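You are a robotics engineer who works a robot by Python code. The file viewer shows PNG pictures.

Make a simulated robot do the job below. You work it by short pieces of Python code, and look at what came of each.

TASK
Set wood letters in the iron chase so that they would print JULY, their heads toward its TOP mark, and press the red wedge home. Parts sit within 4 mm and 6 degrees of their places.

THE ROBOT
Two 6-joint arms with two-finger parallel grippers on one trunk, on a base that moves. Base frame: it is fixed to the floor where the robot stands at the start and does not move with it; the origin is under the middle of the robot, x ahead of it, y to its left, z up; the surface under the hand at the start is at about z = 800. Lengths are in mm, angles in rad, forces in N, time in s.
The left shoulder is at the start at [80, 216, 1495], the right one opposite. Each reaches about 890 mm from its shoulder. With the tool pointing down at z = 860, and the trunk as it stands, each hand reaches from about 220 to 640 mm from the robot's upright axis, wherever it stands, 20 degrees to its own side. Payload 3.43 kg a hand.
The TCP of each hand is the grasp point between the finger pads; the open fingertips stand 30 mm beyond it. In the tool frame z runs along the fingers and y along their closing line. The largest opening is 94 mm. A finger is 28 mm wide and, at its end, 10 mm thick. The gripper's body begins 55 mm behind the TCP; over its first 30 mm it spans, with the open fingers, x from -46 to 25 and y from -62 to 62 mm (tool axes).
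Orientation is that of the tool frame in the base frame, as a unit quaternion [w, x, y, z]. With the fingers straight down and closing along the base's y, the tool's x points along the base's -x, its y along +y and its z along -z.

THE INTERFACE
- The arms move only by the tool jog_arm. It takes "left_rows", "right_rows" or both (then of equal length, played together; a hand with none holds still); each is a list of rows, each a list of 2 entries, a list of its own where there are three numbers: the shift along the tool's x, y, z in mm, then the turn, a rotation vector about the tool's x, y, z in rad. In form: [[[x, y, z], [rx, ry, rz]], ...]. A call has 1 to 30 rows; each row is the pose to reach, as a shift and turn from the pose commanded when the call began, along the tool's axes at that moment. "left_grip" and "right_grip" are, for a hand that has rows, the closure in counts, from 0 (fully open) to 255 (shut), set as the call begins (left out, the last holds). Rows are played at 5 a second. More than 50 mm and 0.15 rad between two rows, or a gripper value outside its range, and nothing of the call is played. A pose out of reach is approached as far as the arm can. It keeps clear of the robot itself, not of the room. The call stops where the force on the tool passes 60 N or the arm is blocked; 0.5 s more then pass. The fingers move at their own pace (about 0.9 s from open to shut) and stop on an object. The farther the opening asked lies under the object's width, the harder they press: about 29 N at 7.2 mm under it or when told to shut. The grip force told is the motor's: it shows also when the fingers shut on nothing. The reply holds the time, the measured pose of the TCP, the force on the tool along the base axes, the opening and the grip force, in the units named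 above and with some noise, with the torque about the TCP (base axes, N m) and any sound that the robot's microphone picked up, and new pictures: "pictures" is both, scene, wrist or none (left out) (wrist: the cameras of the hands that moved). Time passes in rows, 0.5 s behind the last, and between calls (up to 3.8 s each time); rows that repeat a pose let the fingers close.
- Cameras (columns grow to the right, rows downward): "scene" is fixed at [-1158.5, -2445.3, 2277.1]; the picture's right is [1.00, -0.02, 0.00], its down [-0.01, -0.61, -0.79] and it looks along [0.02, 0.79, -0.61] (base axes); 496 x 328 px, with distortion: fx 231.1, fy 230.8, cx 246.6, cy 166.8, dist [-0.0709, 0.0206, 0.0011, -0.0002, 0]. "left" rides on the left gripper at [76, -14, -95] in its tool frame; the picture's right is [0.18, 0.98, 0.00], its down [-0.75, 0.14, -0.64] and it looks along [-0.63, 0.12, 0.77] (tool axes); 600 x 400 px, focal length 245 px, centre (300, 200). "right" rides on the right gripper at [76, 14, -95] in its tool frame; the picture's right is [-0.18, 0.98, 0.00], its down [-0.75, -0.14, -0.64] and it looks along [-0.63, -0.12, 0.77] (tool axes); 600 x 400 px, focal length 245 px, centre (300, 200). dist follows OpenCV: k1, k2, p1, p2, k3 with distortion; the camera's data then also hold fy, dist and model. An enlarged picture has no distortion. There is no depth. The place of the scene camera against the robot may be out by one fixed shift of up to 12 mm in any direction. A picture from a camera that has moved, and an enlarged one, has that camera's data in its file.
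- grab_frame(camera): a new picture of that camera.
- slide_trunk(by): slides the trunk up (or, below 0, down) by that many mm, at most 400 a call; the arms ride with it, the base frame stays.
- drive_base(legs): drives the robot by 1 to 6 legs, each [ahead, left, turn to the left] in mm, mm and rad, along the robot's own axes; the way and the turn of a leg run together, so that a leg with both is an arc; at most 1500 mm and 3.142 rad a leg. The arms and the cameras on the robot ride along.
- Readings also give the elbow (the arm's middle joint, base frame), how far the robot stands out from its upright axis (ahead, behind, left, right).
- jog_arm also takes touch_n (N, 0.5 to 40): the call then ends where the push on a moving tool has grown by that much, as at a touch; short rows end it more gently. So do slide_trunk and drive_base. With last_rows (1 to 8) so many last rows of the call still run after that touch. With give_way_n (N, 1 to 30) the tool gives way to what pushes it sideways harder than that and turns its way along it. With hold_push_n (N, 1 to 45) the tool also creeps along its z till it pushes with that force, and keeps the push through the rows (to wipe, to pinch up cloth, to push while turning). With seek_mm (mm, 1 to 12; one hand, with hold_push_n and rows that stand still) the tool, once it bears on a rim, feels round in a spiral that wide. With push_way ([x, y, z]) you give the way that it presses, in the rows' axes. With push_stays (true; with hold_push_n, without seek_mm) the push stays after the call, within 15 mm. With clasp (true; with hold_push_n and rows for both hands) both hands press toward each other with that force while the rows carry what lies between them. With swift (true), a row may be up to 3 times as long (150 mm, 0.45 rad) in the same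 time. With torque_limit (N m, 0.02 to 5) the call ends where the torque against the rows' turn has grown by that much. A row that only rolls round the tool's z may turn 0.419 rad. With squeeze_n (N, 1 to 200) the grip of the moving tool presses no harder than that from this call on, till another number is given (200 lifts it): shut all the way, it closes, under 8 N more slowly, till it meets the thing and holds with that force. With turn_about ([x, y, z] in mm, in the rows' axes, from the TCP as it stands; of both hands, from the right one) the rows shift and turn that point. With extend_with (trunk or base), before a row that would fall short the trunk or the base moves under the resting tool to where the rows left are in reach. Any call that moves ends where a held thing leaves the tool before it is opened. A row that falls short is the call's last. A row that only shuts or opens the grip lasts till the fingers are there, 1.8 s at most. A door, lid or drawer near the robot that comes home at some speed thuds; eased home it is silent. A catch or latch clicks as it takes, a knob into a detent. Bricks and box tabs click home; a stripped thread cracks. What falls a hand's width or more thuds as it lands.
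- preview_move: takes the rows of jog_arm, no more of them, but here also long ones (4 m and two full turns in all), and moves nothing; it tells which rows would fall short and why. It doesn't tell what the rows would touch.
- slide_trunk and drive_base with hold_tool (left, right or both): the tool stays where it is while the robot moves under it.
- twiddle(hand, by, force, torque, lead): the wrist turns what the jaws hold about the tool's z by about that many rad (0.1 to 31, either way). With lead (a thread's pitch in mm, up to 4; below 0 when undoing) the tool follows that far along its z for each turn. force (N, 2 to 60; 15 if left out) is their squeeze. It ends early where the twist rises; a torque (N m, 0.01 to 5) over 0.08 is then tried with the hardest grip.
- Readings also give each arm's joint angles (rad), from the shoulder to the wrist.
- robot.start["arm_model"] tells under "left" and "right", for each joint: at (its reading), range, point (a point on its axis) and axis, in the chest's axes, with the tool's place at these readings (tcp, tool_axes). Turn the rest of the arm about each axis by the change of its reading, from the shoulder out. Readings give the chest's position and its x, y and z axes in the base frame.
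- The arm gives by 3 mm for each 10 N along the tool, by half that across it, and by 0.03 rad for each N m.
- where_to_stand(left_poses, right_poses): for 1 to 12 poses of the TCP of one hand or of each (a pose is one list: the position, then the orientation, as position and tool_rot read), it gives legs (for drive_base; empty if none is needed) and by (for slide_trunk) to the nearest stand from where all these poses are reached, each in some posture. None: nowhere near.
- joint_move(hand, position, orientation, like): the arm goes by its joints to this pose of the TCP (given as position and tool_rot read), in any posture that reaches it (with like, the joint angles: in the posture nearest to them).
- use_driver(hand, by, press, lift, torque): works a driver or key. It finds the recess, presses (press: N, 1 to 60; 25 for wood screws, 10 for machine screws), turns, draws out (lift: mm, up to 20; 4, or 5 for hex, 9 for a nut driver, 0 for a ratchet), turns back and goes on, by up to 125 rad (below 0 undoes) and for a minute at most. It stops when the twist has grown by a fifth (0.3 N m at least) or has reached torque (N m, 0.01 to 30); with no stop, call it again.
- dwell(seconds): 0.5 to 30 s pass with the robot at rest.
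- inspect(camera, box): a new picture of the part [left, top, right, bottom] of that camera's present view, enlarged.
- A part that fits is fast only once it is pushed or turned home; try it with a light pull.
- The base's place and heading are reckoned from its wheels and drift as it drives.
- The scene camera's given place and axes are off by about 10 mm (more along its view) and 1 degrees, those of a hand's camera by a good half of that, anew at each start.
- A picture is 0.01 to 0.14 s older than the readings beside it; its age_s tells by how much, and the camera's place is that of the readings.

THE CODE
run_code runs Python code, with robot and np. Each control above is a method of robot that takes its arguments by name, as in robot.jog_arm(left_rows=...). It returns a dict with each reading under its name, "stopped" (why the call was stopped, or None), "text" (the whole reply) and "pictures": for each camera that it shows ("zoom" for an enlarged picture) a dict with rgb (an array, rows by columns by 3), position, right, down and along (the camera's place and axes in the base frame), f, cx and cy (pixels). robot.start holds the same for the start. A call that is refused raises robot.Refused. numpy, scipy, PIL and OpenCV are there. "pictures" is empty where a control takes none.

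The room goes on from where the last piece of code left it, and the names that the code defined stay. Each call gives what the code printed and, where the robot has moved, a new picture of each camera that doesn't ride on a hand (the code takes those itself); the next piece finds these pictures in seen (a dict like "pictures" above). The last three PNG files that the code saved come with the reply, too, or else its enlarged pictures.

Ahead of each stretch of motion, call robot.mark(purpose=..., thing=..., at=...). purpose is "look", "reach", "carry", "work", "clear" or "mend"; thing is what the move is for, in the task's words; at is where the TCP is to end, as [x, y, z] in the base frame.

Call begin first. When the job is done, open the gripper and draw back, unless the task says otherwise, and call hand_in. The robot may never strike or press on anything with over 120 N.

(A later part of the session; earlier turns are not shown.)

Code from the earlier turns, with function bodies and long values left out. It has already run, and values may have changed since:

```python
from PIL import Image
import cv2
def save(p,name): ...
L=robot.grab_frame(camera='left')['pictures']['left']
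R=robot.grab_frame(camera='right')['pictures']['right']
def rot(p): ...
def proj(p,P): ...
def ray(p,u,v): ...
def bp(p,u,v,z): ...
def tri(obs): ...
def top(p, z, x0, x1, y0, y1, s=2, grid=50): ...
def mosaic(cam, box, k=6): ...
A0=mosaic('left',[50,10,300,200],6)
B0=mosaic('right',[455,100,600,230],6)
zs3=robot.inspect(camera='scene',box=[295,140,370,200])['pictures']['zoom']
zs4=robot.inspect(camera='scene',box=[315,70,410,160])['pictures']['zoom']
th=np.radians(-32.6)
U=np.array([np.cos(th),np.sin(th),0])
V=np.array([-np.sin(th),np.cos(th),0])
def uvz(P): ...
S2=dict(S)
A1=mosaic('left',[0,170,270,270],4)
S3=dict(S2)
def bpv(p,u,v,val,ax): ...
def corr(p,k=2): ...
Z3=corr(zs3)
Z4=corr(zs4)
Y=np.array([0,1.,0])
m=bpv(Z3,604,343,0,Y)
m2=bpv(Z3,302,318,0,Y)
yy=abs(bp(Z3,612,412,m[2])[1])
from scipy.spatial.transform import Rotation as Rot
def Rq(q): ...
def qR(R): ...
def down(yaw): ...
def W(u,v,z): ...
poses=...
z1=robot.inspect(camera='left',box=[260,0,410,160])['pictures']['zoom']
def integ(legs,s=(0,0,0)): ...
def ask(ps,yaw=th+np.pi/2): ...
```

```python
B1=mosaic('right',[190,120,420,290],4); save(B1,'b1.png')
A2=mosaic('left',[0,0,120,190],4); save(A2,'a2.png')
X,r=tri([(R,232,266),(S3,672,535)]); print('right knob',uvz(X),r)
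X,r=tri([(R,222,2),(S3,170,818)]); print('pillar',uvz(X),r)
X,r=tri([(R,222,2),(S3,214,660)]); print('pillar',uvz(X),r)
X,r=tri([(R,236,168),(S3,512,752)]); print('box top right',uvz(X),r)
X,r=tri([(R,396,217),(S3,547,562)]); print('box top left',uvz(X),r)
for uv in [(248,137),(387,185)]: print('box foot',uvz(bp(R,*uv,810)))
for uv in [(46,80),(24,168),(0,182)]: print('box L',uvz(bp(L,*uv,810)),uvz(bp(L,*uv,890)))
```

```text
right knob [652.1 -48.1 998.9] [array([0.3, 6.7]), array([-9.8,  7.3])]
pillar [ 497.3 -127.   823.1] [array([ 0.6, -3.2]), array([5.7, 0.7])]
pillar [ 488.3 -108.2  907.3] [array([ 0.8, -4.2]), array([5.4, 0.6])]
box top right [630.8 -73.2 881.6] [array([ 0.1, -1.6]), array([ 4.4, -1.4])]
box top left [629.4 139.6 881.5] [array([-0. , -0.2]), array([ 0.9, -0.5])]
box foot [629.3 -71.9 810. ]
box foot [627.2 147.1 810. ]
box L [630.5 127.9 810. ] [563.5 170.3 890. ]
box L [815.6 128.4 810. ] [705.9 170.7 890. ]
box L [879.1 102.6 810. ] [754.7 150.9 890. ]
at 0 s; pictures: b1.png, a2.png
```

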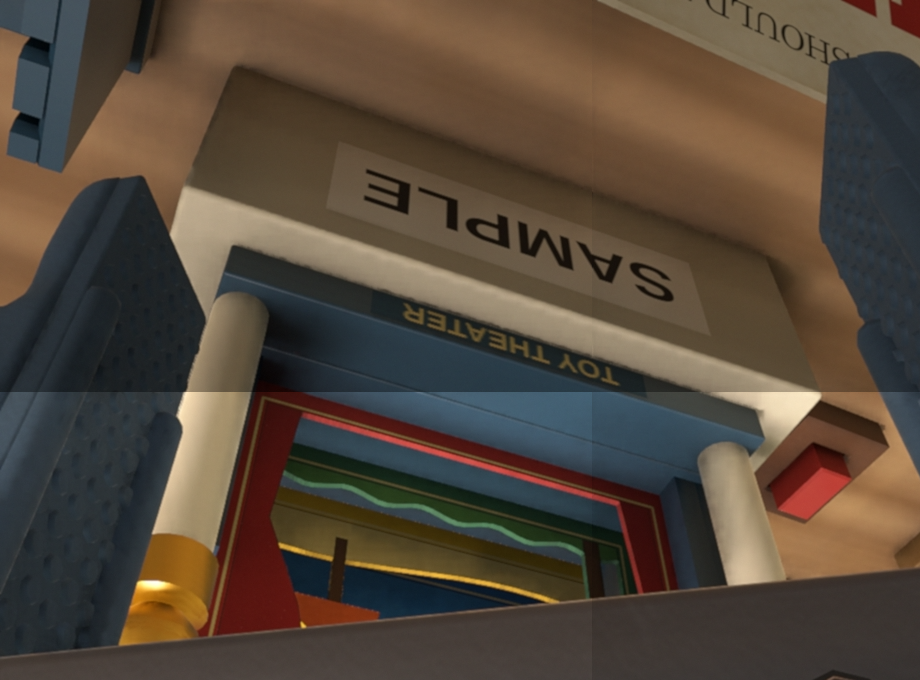

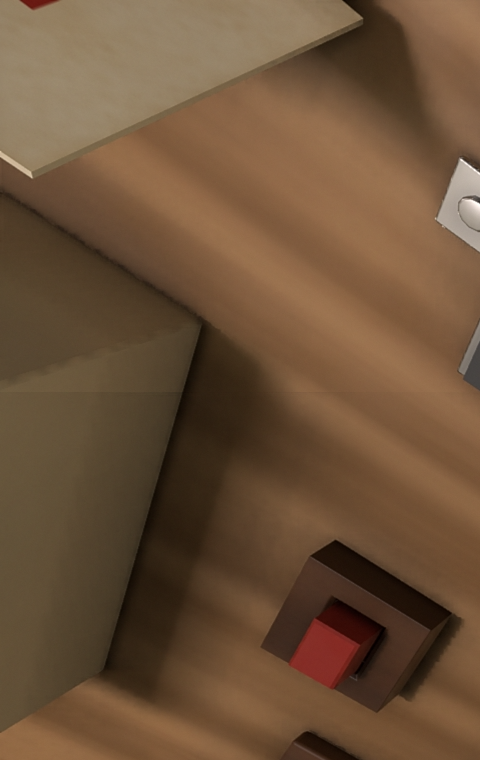

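```python
D=W(286,90,0)[:2]; T=th+np.radians(-2)
M=np.array([[np.sin(T),-(1-np.cos(T))],[1-np.cos(T),np.sin(T)]])/T; a,l=np.linalg.solve(M,D); print(a,l,T)
ok=True
for s in np.linspace(0,1,9):
    x,y,h=integ([[a*s,l*s,T*s]]); Rz=Rot.from_euler('z',h)
    f=lambda p: uvz(Rz.apply(p)+[x,y,0])[:2]
    print(round(s,2),'Lh',f([530,93,0]),'Rfinger',f([436,-250,0]),'wheel',f([118,204,0]))
    q=f([436,-250,0]); ok&= not(q[0]>615 and q[1]>-75)
print(ok)
if ok:
    x,y,h=integ([[a,l,T]])
    robot.mark(purpose='reach',thing='wood letters',at=list(Rot.from_euler('z',h).apply([530,93,1062])+[x,y,0]))
    r=robot.drive_base(legs=[[a,l,T]]); print(r['text'])
    L1=robot.grab_frame(camera='left')['pictures']['left']; Image.fromarray(rot(L1)).save('l.png')
```

```text
304.2134404383103 11.516673229952808 -0.6038839211900381
0.0 Lh [396.4 363.9] Rfinger [502.   24.3] wheel [-10.5 235.4]
0.12 Lh [454.8 353.5] Rfinger [534.5   6.9] wheel [ 39.3 256.1]
0.25 Lh [512.2 338.7] Rfinger [565.5 -13. ] wheel [ 90.6 272.9]
0.38 Lh [568.3 319.6] Rfinger [595.  -35.1] wheel [143.  285.8]
0.5 Lh [622.8 296.3] Rfinger [622.7 -59.3] wheel [196.1 294.7]
0.62 Lh [675.5 269. ] Rfinger [648.5 -85.6] wheel [249.9 299.5]
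0.75 Lh [725.9 237.8] Rfinger [ 672.2 -113.8] wheel [303.8 300.3]
0.88 Lh [773.8 202.9] Rfinger [ 693.8 -143.7] wheel [357.6 297.1]
1.0 Lh [818.9 164.4] Rfinger [ 713.  -175.1] wheel [411.  289.8]
False
at 0 s; pictures: none, as the robot has not moved
```

```python
def leg(s0,s1):
    D=Rot.from_euler('z',-s0[2]).apply([s1[0]-s0[0],s1[1]-s0[1],0])[:2]; T=s1[2]-s0[2]
    M=np.array([[np.sin(T),-(1-np.cos(T))],[1-np.cos(T),np.sin(T)]])/T; a,l=np.linalg.solve(M,D); return [float(a),float(l),float(T)]
s1=[*W(100,60,0)[:2],th+np.radians(12)]; s2=[*W(288,92,0)[:2],th+np.radians(-1.5)]
legs=[leg([0,0,0],s1),leg(s1,s2)]; print(legs)
dR=[];dL=[]
for i in range(2):
  for s in np.linspace(0,1,21):
    x,y,h=integ(legs[:i]+[list(np.array(legs[i])*s)]); Rz=Rot.from_euler('z',h)
    f=lambda p: uvz(Rz.apply(p)+[x,y,0])[:2]
    db=lambda q: np.hypot(max(640-q[0],0,q[0]-800),max(-60-q[1],0,q[1]-120))
    dR.append(db(f([450,-250,0]))); dL.append(f([530,36,0]))
print(min(dR),dL[24::4])
if min(dR)>25:
    x,y,h=integ(legs)
    robot.mark(purpose='reach',thing='wood letters',at=list(Rot.from_euler('z',h).apply([530,93,1062])+[x,y,0]))
    r=robot.drive_base(legs=legs); print(r['text'])
    L1=robot.grab_frame(camera='left')['pictures']['left']; Image.fromarray(rot(L1)).save('l.png')
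```

```text
[[115.9116501900133, 17.661943318030712, -0.3595378259108319], [190.5799196379186, 14.697427709604563, -0.23561944901923454]]
47.86198909364299 [array([643.4, 194.9]), array([686.1, 179.1]), array([727.9, 161.3]), array([768.9, 141.5]), array([808.9, 119.8])]
clock: 3.8
left_position: [775.8, -295.7, 1061.8]
left_tool_rot: [0.0, 0.295, 0.955, 0.0]
left_wrist_force: [0.0, -0.1, 0.2]
left_wrist_torque: [-0.01, 0.03, -0.01]
left_finger_gap: 94.2
left_grasp_force: 0.1
left_joint angles: [-0.265, 0.358, 0.0, 1.641, 0.0, -1.998, 0.265]
left_elbow: [576.4, -65.8, 1169.3]
right_position: [467.5, -583.9, 1020.5]
right_tool_rot: [0.001, 0.295, 0.955, 0.0]
right_wrist_force: [-0.5, 0.6, -0.2]
right_wrist_torque: [0.03, -0.01, 0.0]
right_finger_gap: 94.1
right_grasp_force: 0.0
right_joint angles: [0.281, 0.073, 0.0, 1.894, 0.0, -1.967, -0.279]
right_elbow: [269.0, -347.9, 1134.5]
trunk travel left (down, up): [-826.0, 14.0]
robot x, y, heading: [283.5, -76.2, -0.601]
stands out: [577.0, 392.0, 362.0, 380.0]
chest position: [285.6, -74.9, 1492.9]
chest axes: [[0.8263, -0.5633, 0.001], [0.5633, 0.8263, 0.0001], [-0.0009, 0.0005, 1.0]]
at 4 s; pictures: scene, l.png
```

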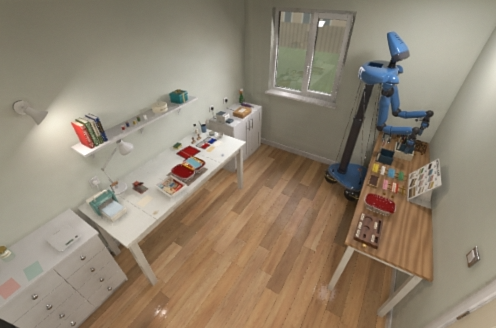

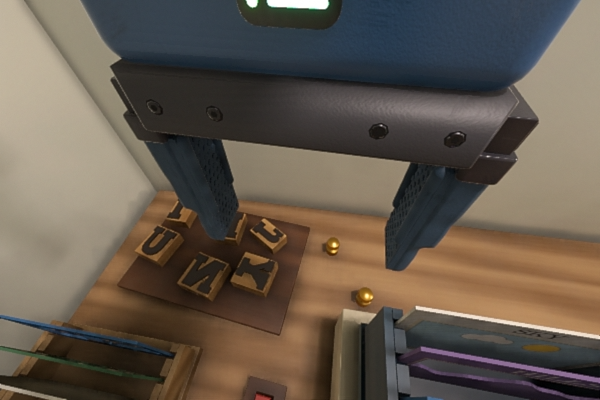

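```python
last=r
C0=mosaic('left',[280,0,520,230],6); save(C0,'c0.png'); C0['pose']=(np.array(r['left_position']),np.array(r['left_tool_rot'])); C0['q']=r['left_joint angles']
def topuv(p,z,u0,u1,v0,v1,s=4,grid=20):
    us=u1-(np.arange(int((u1-u0)*s))+.5)/s; vs=v1-(np.arange(int((v1-v0)*s))+.5)/s
    A,B=np.meshgrid(us,vs,indexing='ij'); P=A[...,None]*U+B[...,None]*V+np.array([0,0,z])
    uv=proj(p,P).astype(np.float32)-0.5
    im=cv2.remap(np.asarray(p['rgb']).astype(np.uint8),uv[...,0],uv[...,1],cv2.INTER_CUBIC)
    im=(255*(im/255.)**0.75).astype(np.uint8)
    if grid:
        ov=im.copy()
        for x in range(int(np.ceil(u0/grid)*grid),int(u1),grid):
            r=int((u1-x)*s); cv2.line(ov,(0,r),(im.shape[1],r),(0,255,255),1)
            for i in (im,ov): cv2.putText(i,str(x),(2,r-2),0,0.4,(255,255,0),1)
        for y in range(int(np.ceil(v0/grid)*grid),int(v1),grid):
            c=int((v1-y)*s); cv2.line(ov,(c,0),(c,im.shape[0]),(0,255,255),1)
            for i in (im,ov): cv2.putText(i,str(y),(c+2,12),0,0.4,(255,255,0),1)
        im=cv2.addWeighted(im,0.8,ov,0.2,0)
    return im
Image.fromarray(topuv(C0,840,760,1020,160,460)).save('t1.png')
```

```text
at 4 s; pictures: c0.png, t1.png
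```

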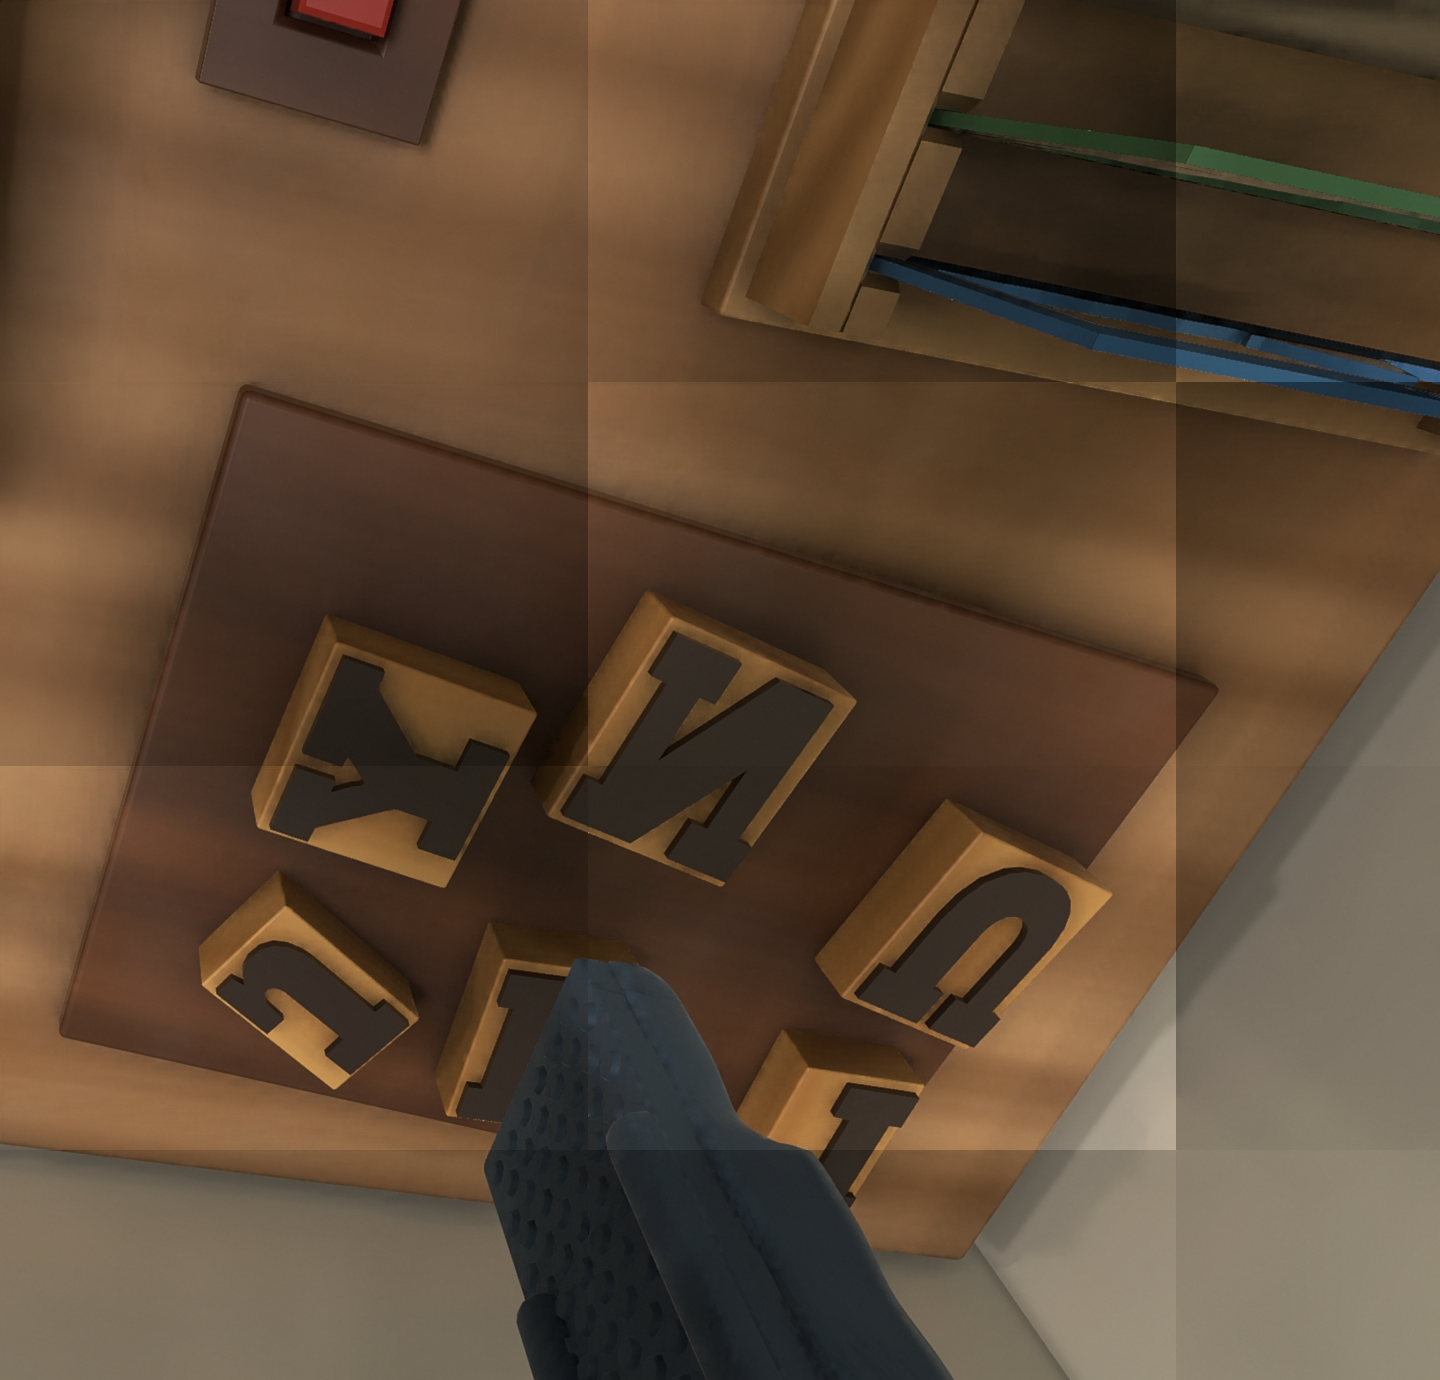

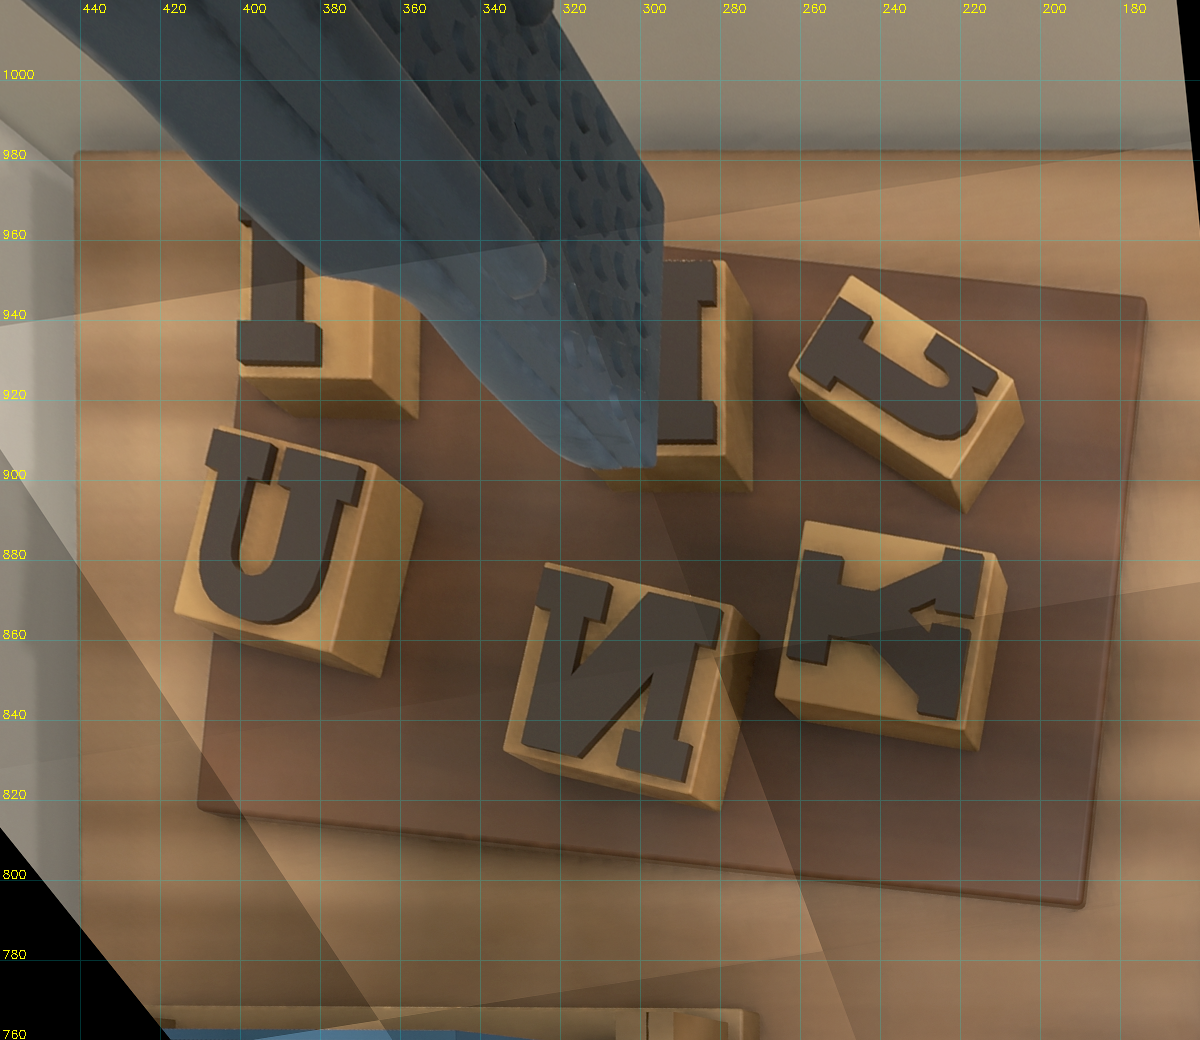

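```python
for i in range(3):
    g=robot.grab_frame(camera='left'); p=g['pictures']['left']; print(list(g.keys()),p['position'],p['along'],p['right'])
print(last['left_tool_rot'],last['left_position'])
R1=robot.grab_frame(camera='right')['pictures']['right']; Image.fromarray(rot(R1)).save('r.png')
zs=robot.inspect(camera='scene',box=[345,90,445,180])['pictures']['zoom']; Image.fromarray(zs['rgb']).resize((992,656),Image.LANCZOS).save('z3.png')
F0=mosaic('left',[50,115,500,345],4); save(F0,'f0.png')
```

```text
['stopped', 'text', 'taken', 'pictures'] [ 704.5 -264.7 1155.8] [ 0.5875 -0.2583 -0.7668] [4.028e-01 9.153e-01 1.000e-04]
['stopped', 'text', 'taken', 'pictures'] [ 704.5 -264.7 1155.8] [ 0.5875 -0.2583 -0.7668] [4.028e-01 9.153e-01 1.000e-04]
['stopped', 'text', 'taken', 'pictures'] [ 704.5 -264.7 1155.8] [ 0.5875 -0.2583 -0.7668] [4.028e-01 9.153e-01 1.000e-04]
[0.0, 0.295, 0.955, 0.0] [775.8, -295.7, 1061.8]
at 4 s; pictures: r.png, z3.png, f0.png
```

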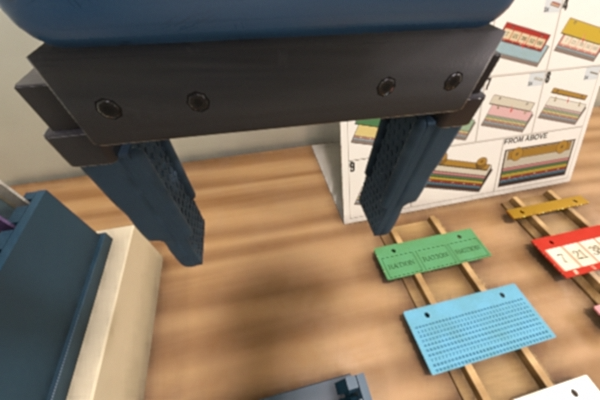

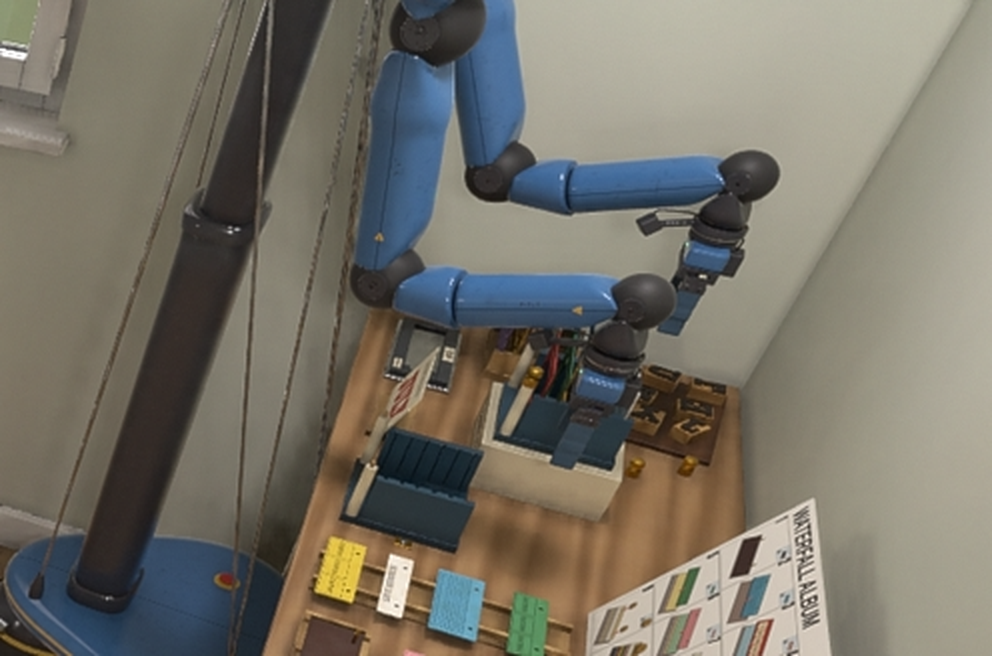

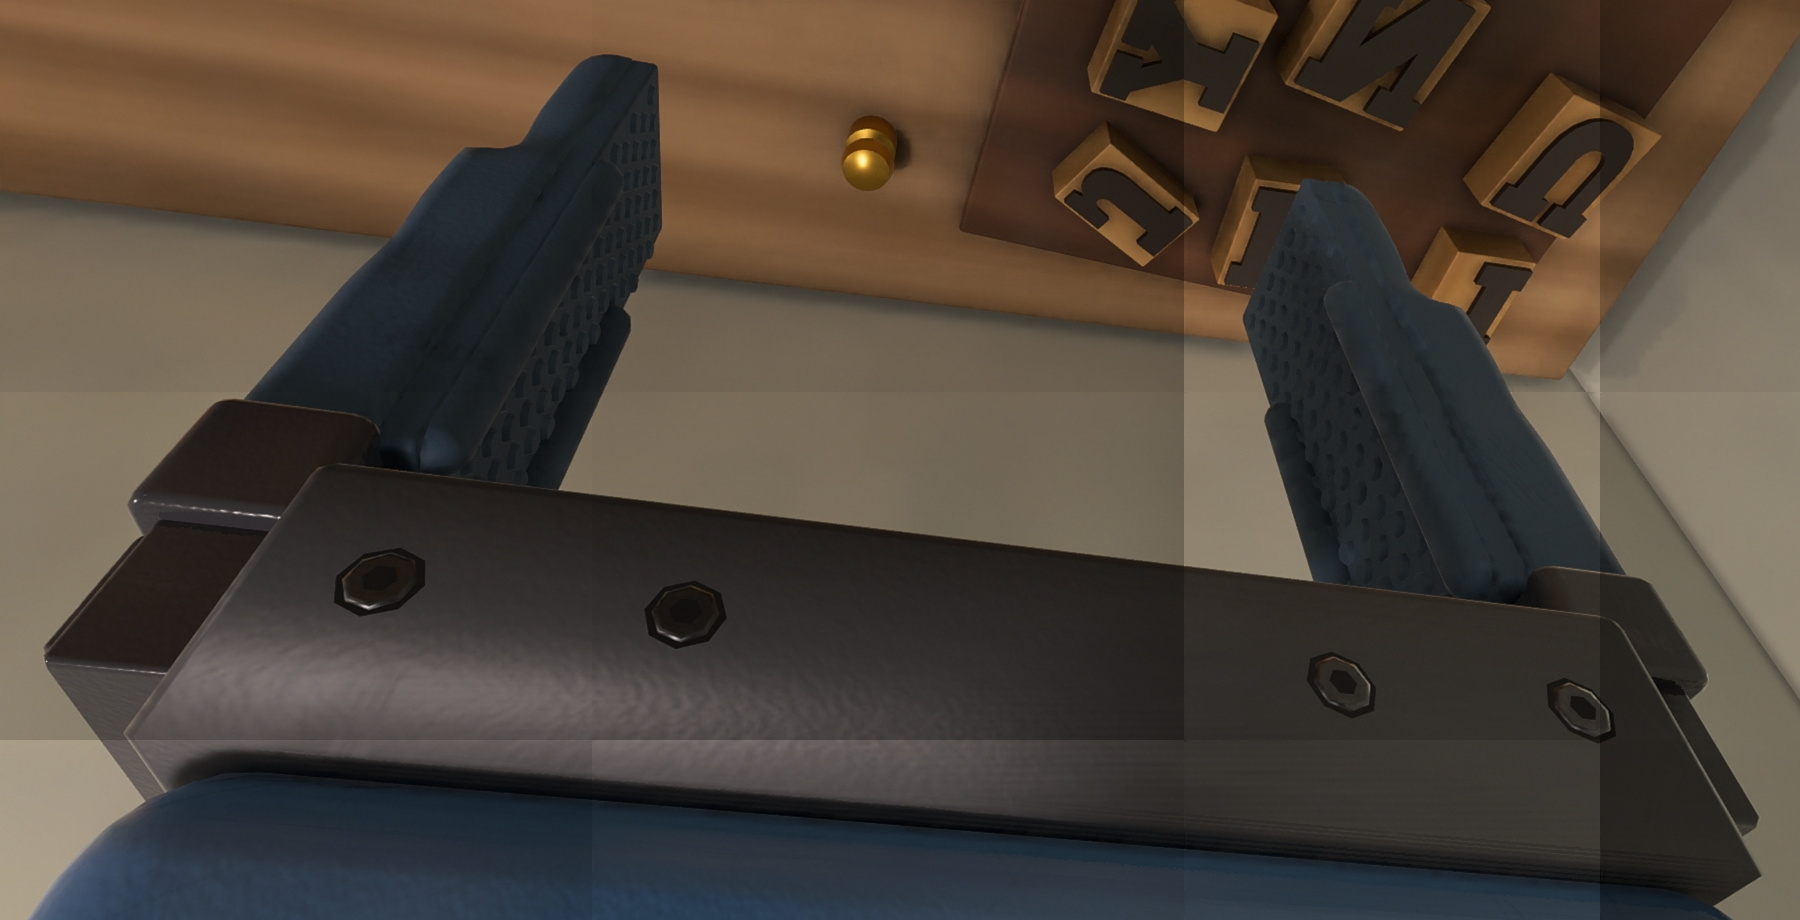

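```python
def camR(p): 
    M=np.stack([p['right'],p['down'],p['along']],1); return Rot.from_matrix(M)
def intool(p,r):
    Rt=Rq(r['left_tool_rot']); return Rt.inv().apply(np.array(p['position'])-r['left_position']),(Rt.inv()*camR(p))
for p,rr in ((L,robot.start),(L1,last)):
    t,Rc=intool(p,rr); print(t,Rc.as_matrix().T.round(4))
tc,Rc=intool(L1,last)
def toolcam(p,t,Rc):
    q=dict(p); M=Rc.as_matrix(); q.update(position=t,right=M[:,0],down=M[:,1],along=M[:,2]); return q
FT=toolcam(F0,tc,Rc)
for uv in [(657,65),(661,225),(1302,181),(1244,320),(607,55),(1345,183)]: print(bp(FT,*uv,30).round(1))
X_=np.array([1.,0,0])
for uv in [(379,581),(685,613),(1342,683),(1583,708),(325,464),(1612,618)]: print(bpv(FT,*uv,25,X_).round(2))
for uv in [(975,1243),(1072,1380)]: print(uvz(bpv(C0,*uv,525,V)))
print(uvz(bp(C0,962,1258,810)))
```

```text
[ 75.11164959 -14.7        -94.25041165] [[ 1.845e-01  9.828e-01  4.000e-04]
 [-7.550e-01  1.420e-01 -6.402e-01]
 [-6.293e-01  1.178e-01  7.682e-01]]
[ 76.36199389 -14.61286722 -94.        ] [[ 1.836e-01  9.830e-01 -2.000e-04]
 [-7.539e-01  1.407e-01 -6.418e-01]
 [-6.308e-01  1.180e-01  7.669e-01]]
[ 13.  -49.3  30. ]
[-12.9 -49.7  30. ]
[12. 42. 30.]
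[-14.2  42.6  30. ]
[ 13.2 -55.8  30. ]
[12.8 48.3 30. ]
[ 25.   -40.49 -60.43]
[ 25.   -23.66 -60.4 ]
[ 25.    16.92 -60.44]
[ 25.    33.58 -60.41]
[ 25.   -47.18 -52.67]
[ 25.    39.64 -52.84]
[1044.9  525.   748.4]
[1043.3  525.   818.8]
[1004.7  468.5  810. ]
at 4 s; pictures: none, as the robot has not moved
```

```python
from scipy.interpolate import splprep, splev, PchipInterpolator
def yawof(R):
    x=R.apply([-1,0,0]); return (np.degrees(np.arctan2(x[1],x[0])-th)+180)%360-180
def cur():
    P=np.array(last['left_position']); return np.array([P@U,P@V,P[2],yawof(Rq(last['left_tool_rot']))])
cmd=[np.array(last['left_position'],float),Rq(last['left_tool_rot'])]
def counts(g): return int(round(255*(1-g/94.2)))
def plan(wps,step=40,rstep=7.8,smooth=18,start=None):
    if start is None: start=np.array([cmd[0]@U,cmd[0]@V,cmd[0][2],yawof(cmd[1])])
    pts=np.array([start]+[list(w) for w in wps],float)
    d=np.maximum(np.linalg.norm(np.diff(pts[:,:3],axis=0),axis=1),1e-3+np.abs(np.diff(pts[:,3]))*0.3); s=np.r_[0,np.cumsum(d)]
    ss=np.linspace(0,s[-1],max(int(s[-1]*2),20)); Q=np.stack([np.interp(ss,s,pts[:,i]) for i in range(4)],1)
    if len(wps)>1:
        from scipy.ndimage import gaussian_filter1d
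        n=len(Q); E=np.vstack([2*Q[0]-Q[:0:-1],Q,2*Q[-1]-Q[-2::-1]]); Q=gaussian_filter1d(E,smooth*0.5/(ss[1]-ss[0]),axis=0)[n-1:2*n-1]
    dt=np.maximum(np.linalg.norm(np.diff(Q[:,:3],axis=0),axis=1)/step,np.abs(np.diff(Q[:,3]))/rstep); t=np.r_[0,np.cumsum(dt)]
    w=[0.5,0.5] if t[-1]>0.4 else [1]
    while sum(w)<t[-1]: w.insert(1,1.)
    tt=np.cumsum(w)/sum(w)*t[-1]
    return np.stack([np.interp(tt,t,Q[:,i]) for i in range(4)],1)
def torows(Q):
    return [[list(map(float,cmd[1].inv().apply(W(*q[:3])-cmd[0]))),list(map(float,(cmd[1].inv()*down(th+np.radians(q[3]))).as_rotvec()))] for q in Q]
def report(r):
    F=np.array(r['left_wrist_force']); z=Rq(r['left_tool_rot']).apply([0,0,1])
    print('t',r['clock'],'stop',r['stopped'],'at',cur().round(1),'lean',(uvz(z*1000)[:2]),'F',uvz(F),'gap',r['left_finger_gap'],'grip',r['left_grasp_force'],'chest',r['chest position'][2],'q',r['left_joint angles'],[l for l in r['text'].split('\n') if 'sound' in l or 'heard' in l or 'mean' in l])
def play(Q,grip=None,**kw):
    global last,cmd
    if grip is not None: kw['left_grip']=grip
    r=robot.jog_arm(left_rows=torows(Q),**kw); last=r
    if r['stopped'] is None and not any(k in kw for k in ('give_way_n','hold_push_n')): cmd=[W(*Q[-1][:3]),down(th+np.radians(Q[-1][3]))]
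    else: sync()
    report(r); return r
def sync():
    global cmd
    cmd=[np.array(last['left_position'],float),Rq(last['left_tool_rot'])]
def go(wps,grip=None,step=40,smooth=18,**kw): return play(plan(wps,step=step,smooth=smooth),grip,**kw)
shots={'C0':C0}; C0['r']=last
def shot(name,box=[100,0,520,260],k=4):
    p=mosaic('left',box,k); p['r']=last; shots[name]=p
    Image.fromarray((255*(p['rgb']/255.)**0.8).astype(np.uint8)).save(name+'.png'); t,Rr=intool(p,last); print(name,t.round(2),(Rc.inv()*Rr).as_rotvec().round(4)); return p
Q=plan([(861,240,1048,-10)],step=35)
print(robot.preview_move(left_rows=torows(Q))['text'])
robot.mark(purpose='reach',thing='wood letter Y',at=list(W(861,240,861)))
play(Q,grip=counts(57))
C1=shot('C1',[200,0,500,200],5)
```

```text
every row is in reach
t 5.1 stop None at [ 862.   241.2 1048.6   -9.9] lean [0. 0.] F [0.4 0.7 0. ] gap 57.3 grip 0.1 chest 1494.4 q [-0.099, 0.433, 0.0, 1.482, 0.0, -1.915, -0.042] []
C1 [ 76.47 -14.93 -93.6 ] [-0.0025  0.0014 -0.0024]
at 5 s; pictures: scene, C1.png
```

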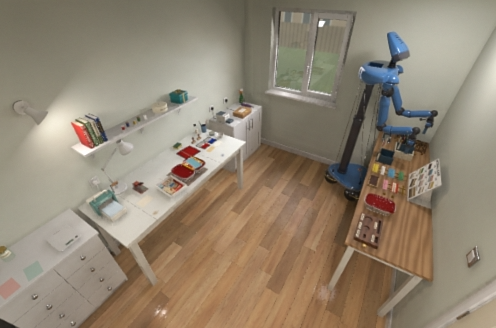

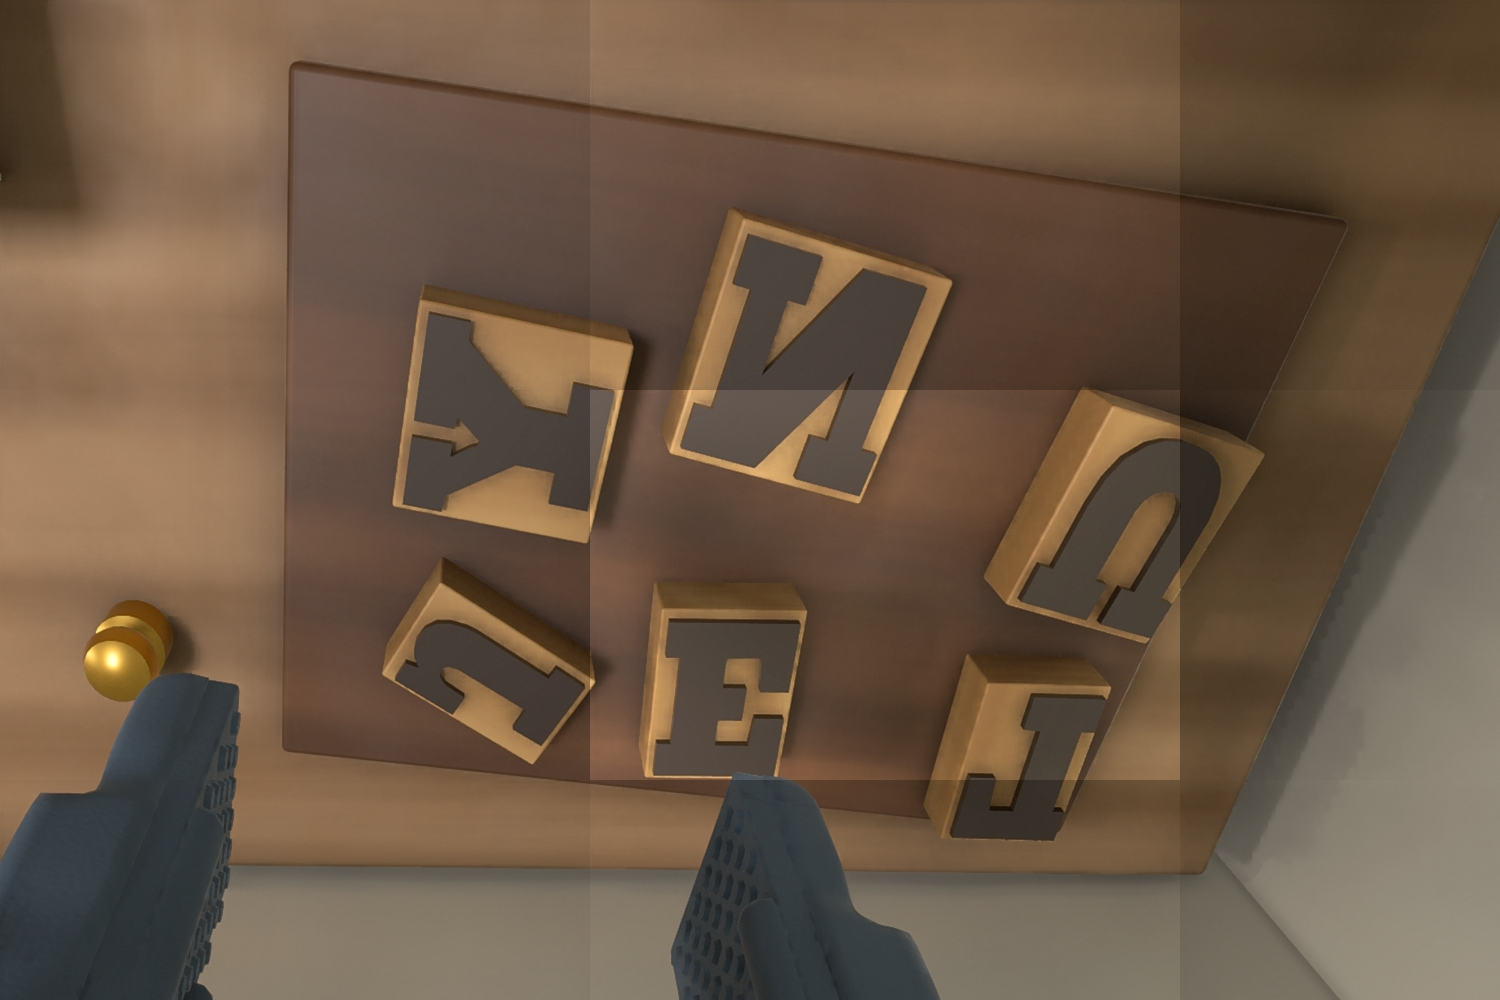

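```python
r=robot.slide_trunk(by=-110); last=r; report(r); print(r['right_position'],r['right_wrist_force'],r['robot x, y, heading'],r['chest position'])
cmd[0]=cmd[0]+np.array([0,0,-110.])
C2=shot('C2',[200,30,500,260],5)
```

```text
t 7.0 stop None at [862.7 239.7 939.6  -9.7] lean [2.  0.4] F [-0.1 -0.4  0.5] gap 57.3 grip 0.1 chest 1384.1 q [-0.099, 0.435, 0.0, 1.484, -0.002, -1.916, -0.04] []
[467.8, -582.6, 910.6] [0.1, 0.0, -0.2] [283.6, -76.3, -0.601] [286.3, -75.3, 1384.1]
C2 [ 77.84 -13.61 -91.86] [ 0.0004 -0.0001 -0.0017]
at 7 s; pictures: scene, C2.png
```

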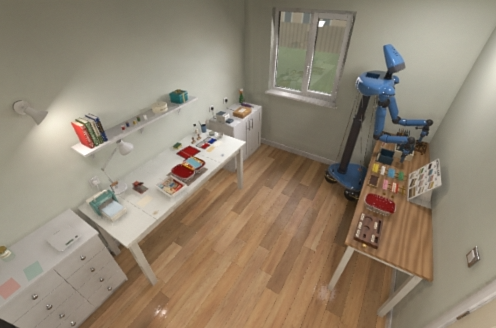

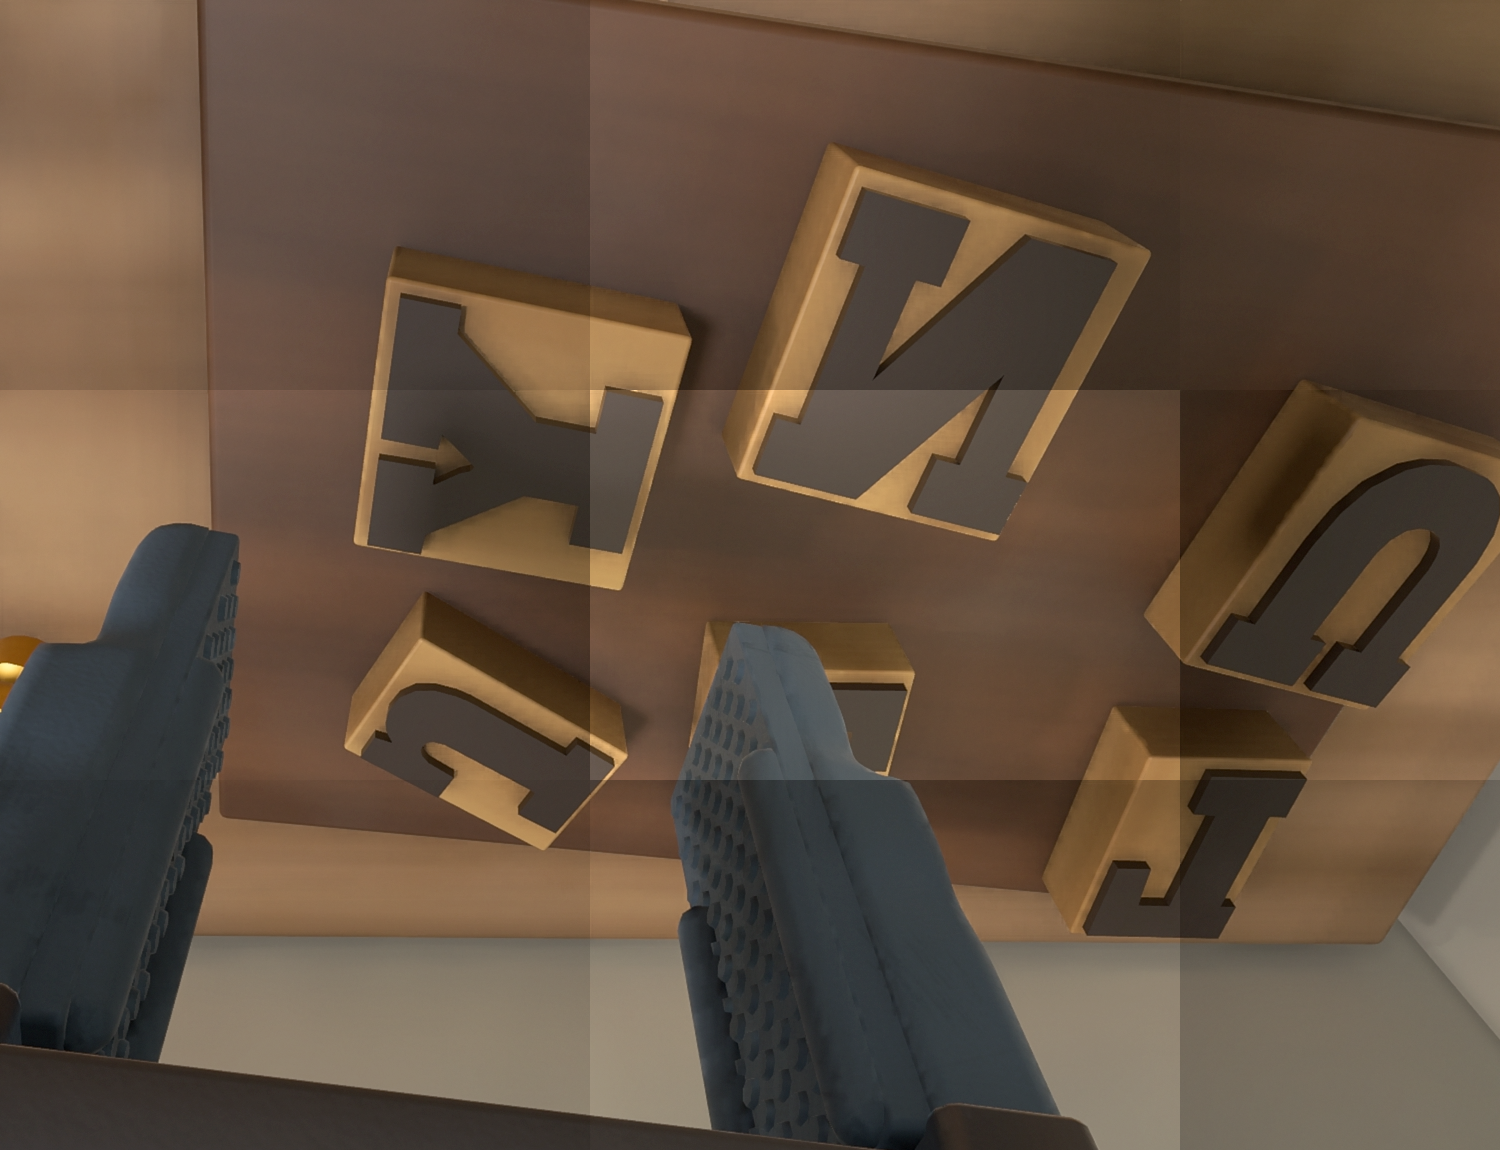

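```python
from scipy.optimize import least_squares
AM=robot.start['arm_model']['left']
def fk(r):
    q=r['left_joint angles']; P=np.array(AM['tcp']); Rr=Rot.from_matrix(np.array(AM['tool_axes']).T)
    for i in range(6,-1,-1):
        a=np.array(AM['axis'][i]); Ri=Rot.from_rotvec(a*(q[i]-AM['at'][i])); c=np.array(AM['point'][i]); P=c+Ri.apply(P-c); Rr=Ri*Rr
    Rb=Rot.from_matrix(np.array(r['chest axes']).T); return np.array(r['chest position'])+Rb.apply(P),Rb*Rr
t0=np.array([76.3,-14.4,-93.8]); Rc0=Rot.concatenate([intool(p,p['r'])[1] for p in (C0,C1,C2)]+[intool(L,robot.start)[1]]).mean()
def toolpose(p):
    Rt=camR(p)*Rc0.inv(); return np.array(p['position'])-Rt.apply(t0),Rt
for p in (C0,C1,C2): print(uvz(np.array(p['r']['left_position'])),uvz(fk(p['r'])[0]),uvz(toolpose(p)[0]),round(yawof(toolpose(p)[1]),2),round(yawof(fk(p['r'])[1]),2))
# letter model: centre u,v, head angle, width; shared length, top z, bottom z.  corner=(sh,sw,level)
obs=[]
def add(name,c,**kw):
    for s,uv in kw.items(): obs.append((name,c,s,uv))
add('Y',(1,-1,'t'),C0=(331,641),C1=(421,299),C2=(389,276)); add('Y',(-1,-1,'t'),C0=(537,712),C1=(634,345),C2=(692,339))
add('Y',(-1,1,'t'),C0=(445,888),C1=(587,543),C2=(622,590)); add('Y',(1,1,'t'),C0=(257,827),C1=(392,506),C2=(353,544))
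add('Y',(1,-1,'b'),C0=(329,614),C1=(425,285),C2=(397,246)); add('Y',(-1,-1,'b'),C0=(521,681),C1=(627,329),C2=(679,305))
add('N',(-1,-1,'t'),C0=(672,617),C1=(745,218),C2=(858,166)); add('N',(-1,1,'t'),C0=(857,700),C1=(953,280),C2=(1151,252))
add('N',(1,1,'t'),C0=(724,886),C1=(860,503),C2=(997,541)); add('N',(1,-1,'t'),C0=(548,816),C1=(670,453),C2=(738,476))
add('U',(-1,-1,'t'),C0=(982,832),C1=(1112,405),C2=(1359,414)); add('U',(-1,1,'t'),C0=(1113,893),C1=(1265,454))
add('U',(1,1,'t'),C0=(974,1048),C1=(1148,643),C2=(1372,709)); add('U',(1,-1,'t'),C0=(843,996),C1=(1006,603),C2=(1183,662))
add('U',(-1,-1,'b'),C0=(948,799),C1=(1085,387),C2=(1303,379)); add('U',(1,-1,'b'),C0=(815,961),C1=(984,577),C2=(1144,614))
add('J',(-1,1,'t'),C0=(287,905),C1=(443,585),C2=(422,638)); add('J',(1,1,'t'),C0=(419,1019),C1=(596,682),C2=(628,755))
add('J',(1,-1,'t'),C0=(336,1090),C1=(533,765),C2=(545,850)); add('J',(-1,-1,'t'),C0=(202,984),C1=(383,673),C2=(344,746))
add('J',(-1,1,'b'),C0=(280,871),C1=(443,557),C2=(427,592))
add('L',(1,1,'t'),C0=(806,1068),C1=(987,684),C2=(1149,757)); add('L',(1,-1,'t'),C0=(924,1084),C1=(1111,686),C2=(1311,760)); add('L',(-1,1,'t'),C1=(941,837),C2=(1071,931))
add('L',(1,1,'b'),C0=(786,1029),C1=(968,654),C2=(1115,706)); add('L',(-1,1,'b'),C1=(924,804),C2=(1043,879))
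fobs=[(F0,94.2,1,-1,(657,65)),(F0,94.2,-1,-1,(661,225)),(F0,94.2,1,1,(1302,181)),(F0,94.2,-1,1,(1244,320)),(C2,57.3,1,-1,(238,534)),(C2,57.3,1,1,(734,623)),(C2,57.3,-1,1,(671,803))]
sobs=[(-1,'s2',(379,581)),(-1,'s1',(685,613)),(1,'s1',(1342,683)),(1,'s2',(1583,708))]
par=dict(dt=np.zeros(3),dr=np.zeros(3),Y=[861,237,-100,44],N=[850,305,-13,48],U=[888,391,-13,40],J=[925,235,56,29],L=[950,383,180,33],len=[48],t=[840],b=[817],fw=[13],fo=[0],s1=[21],s2=[38],sx=[25],sz=[-60])
def corner(P,name,c):
    u,v,a,w=P[name]; a=np.radians(a); h=np.array([np.cos(a),np.sin(a)]); s=np.array([-h[1],h[0]])
    q=np.array([u,v])+h*c[0]*P['len'][0]/2+s*c[1]*w/2; return W(q[0],q[1],P[c[2]][0])
def tpose(P,s):
    T,Rt=toolpose(shots[s]); e=np.asarray(P.get('p'+s,np.zeros(6))); return T+e[:3],Rot.from_rotvec(e[3:]/1000)*Rt
def cam(P,s):
    T,Rt=tpose(P,s); return toolcam(shots[s],T+Rt.apply(t0+P['dt']),Rt*Rot.from_rotvec(np.asarray(P['dr'])/1000)*Rc0)
def tcam(P,p): return toolcam(p,t0+P['dt'],Rot.from_rotvec(np.asarray(P['dr'])/1000)*Rc0)
extra=[]
def resid(P):
    out=[]; cs={s[1:]:cam(P,s[1:]) for s in P if s[0]=='p' and s[1:] in shots}
    for n,c,s,uv in obs: out+=list((proj(cs[s],corner(P,n,c))-uv)/1.5)
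    for p,g,sx,sy,uv in fobs: out+=list((proj(tcam(P,p),[sx*P['fw'][0],sy*(g/2+P['fo'][0]),30])-uv)/2)
    for sy,k,uv in sobs: out+=list((proj(tcam(P,F0),[P['sx'][0],sy*P[k][0],P['sz'][0]])-uv)/1.5)
    for f in extra: out+=list(f(P,cs))
    out+=list(np.asarray(P['dt'])/4)+list(np.asarray(P['dr'])/8)+[P['fo'][0]/1]
    for s in cs: out+=list(np.asarray(P['p'+s])/np.array([.4,.4,.4,1,1,1]))
    return np.array(out)
def solve(show=None):
    global par
    keys=list(par); n=np.cumsum([0]+[len(par[k]) for k in keys]); un=lambda x:{k:x[n[i]:n[i+1]] for i,k in enumerate(keys)}
    s=least_squares(lambda x:resid(un(x)),np.concatenate([np.asarray(par[k],float) for k in keys]),loss='soft_l1',f_scale=2)
    par=un(s.x); sd=un(np.sqrt(np.diag(np.linalg.pinv(s.jac.T@s.jac)))); print('rms',np.sqrt(np.mean(s.fun**2)),np.abs(s.fun).max())
    for k in keys:
        if show is None or k in show: print(k,par[k].round(2),sd[k].round(2))
for s in ('C0','C1','C2'): par['p'+s]=np.zeros(6)
solve()
```

```text
[ 812.9  168.9 1061.8] [ 813.5  168.9 1060.5] [ 812.8  168.6 1062. ] -1.8 -1.68
[ 862.   241.2 1048.6] [ 862.3  239.4 1048.6] [ 862.   240.9 1048.6] -9.77 -9.75
[862.7 239.7 939.6] [861.8 240.9 939.9] [861.3 240.6 937.6] -9.7 -9.6
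rms 0.7046443244045237 3.6716924846807615
dt [ 1.46  2.28 -5.62] [0.89 0.43 1.37]
dr [-2.41 13.37 -5.21] [1.83 2.88 2.4 ]
Y [865.3  247.54 -99.73  47.5 ] [1.08 0.45 0.19 0.27]
N [850.82 318.67 -12.67  51.26] [1.08 0.62 0.2  0.3 ]
U [887.12 410.36 -13.63  43.84] [1.21 1.02 0.23 0.35]
J [930.88 243.71  57.47  30.95] [1.25 0.54 0.24 0.27]
L [955.4  401.43 179.35  34.86] [1.38 1.05 0.3  0.32]
len [51.14] [0.24]
t [823.7] [1.76]
b [804.54] [1.83]
fw [13.5] [0.2]
fo [0.45] [0.4]
s1 [21.08] [0.45]
s2 [38.46] [0.81]
sx [25.01] [1.05]
sz [-63.9] [1.2]
pC0 [-0.21 -0.19 -0.03 -0.61  0.53  0.59] [0.36 0.34 0.35 0.95 0.94 0.84]
pC1 [-0.4   0.24 -0.2   0.35  0.55  0.03] [0.36 0.31 0.35 0.92 0.97 0.81]
pC2 [ 0.79 -0.04  0.24  0.04 -0.87 -0.67] [0.43 0.32 0.39 0.92 1.04 0.83]
at 7 s; pictures: none, as the robot has not moved
```

```python
robot.mark(purpose='reach',thing='wood letter Y',at=list(W(865,247,848)))
go([(864.5,246.3,874,-9.9)],grip=counts(60),step=30)
C3=shot('C3',[200,60,500,280],5)
def overlay(s,names,fn='ov.png'):
    c=cam(par,s); im=(255*(shots[s]['rgb']/255.)**0.8).astype(np.uint8).copy()
    for n in names:
        for a in (1,-1):
            for b in (1,-1):
                for l in 'tb':
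                    q=proj(c,corner(par,n,(a,b,l))); cv2.circle(im,tuple(q.round().astype(int)),2,(0,255,0) if l=='t' else (0,200,255),-1)
    Image.fromarray(im).save(fn)
print(uvz(toolpose(C3)[0]),uvz(fk(last)[0]))
```

```text
t 8.3 stop None at [866.6 247.3 872.7  -9.7] lean [2.  0.4] F [-1.   0.2  0.1] gap 60.2 grip 0.0 chest 1384.1 q [-0.086, 0.417, 0.0, 1.299, -0.002, -1.714, -0.056] []
C3 [ 76.5  -13.74 -93.45] [-0.0004  0.0002 -0.0023]
[866.5 248.  872.4] [865.1 247.  872.3]
at 8 s; pictures: scene, C3.png
```

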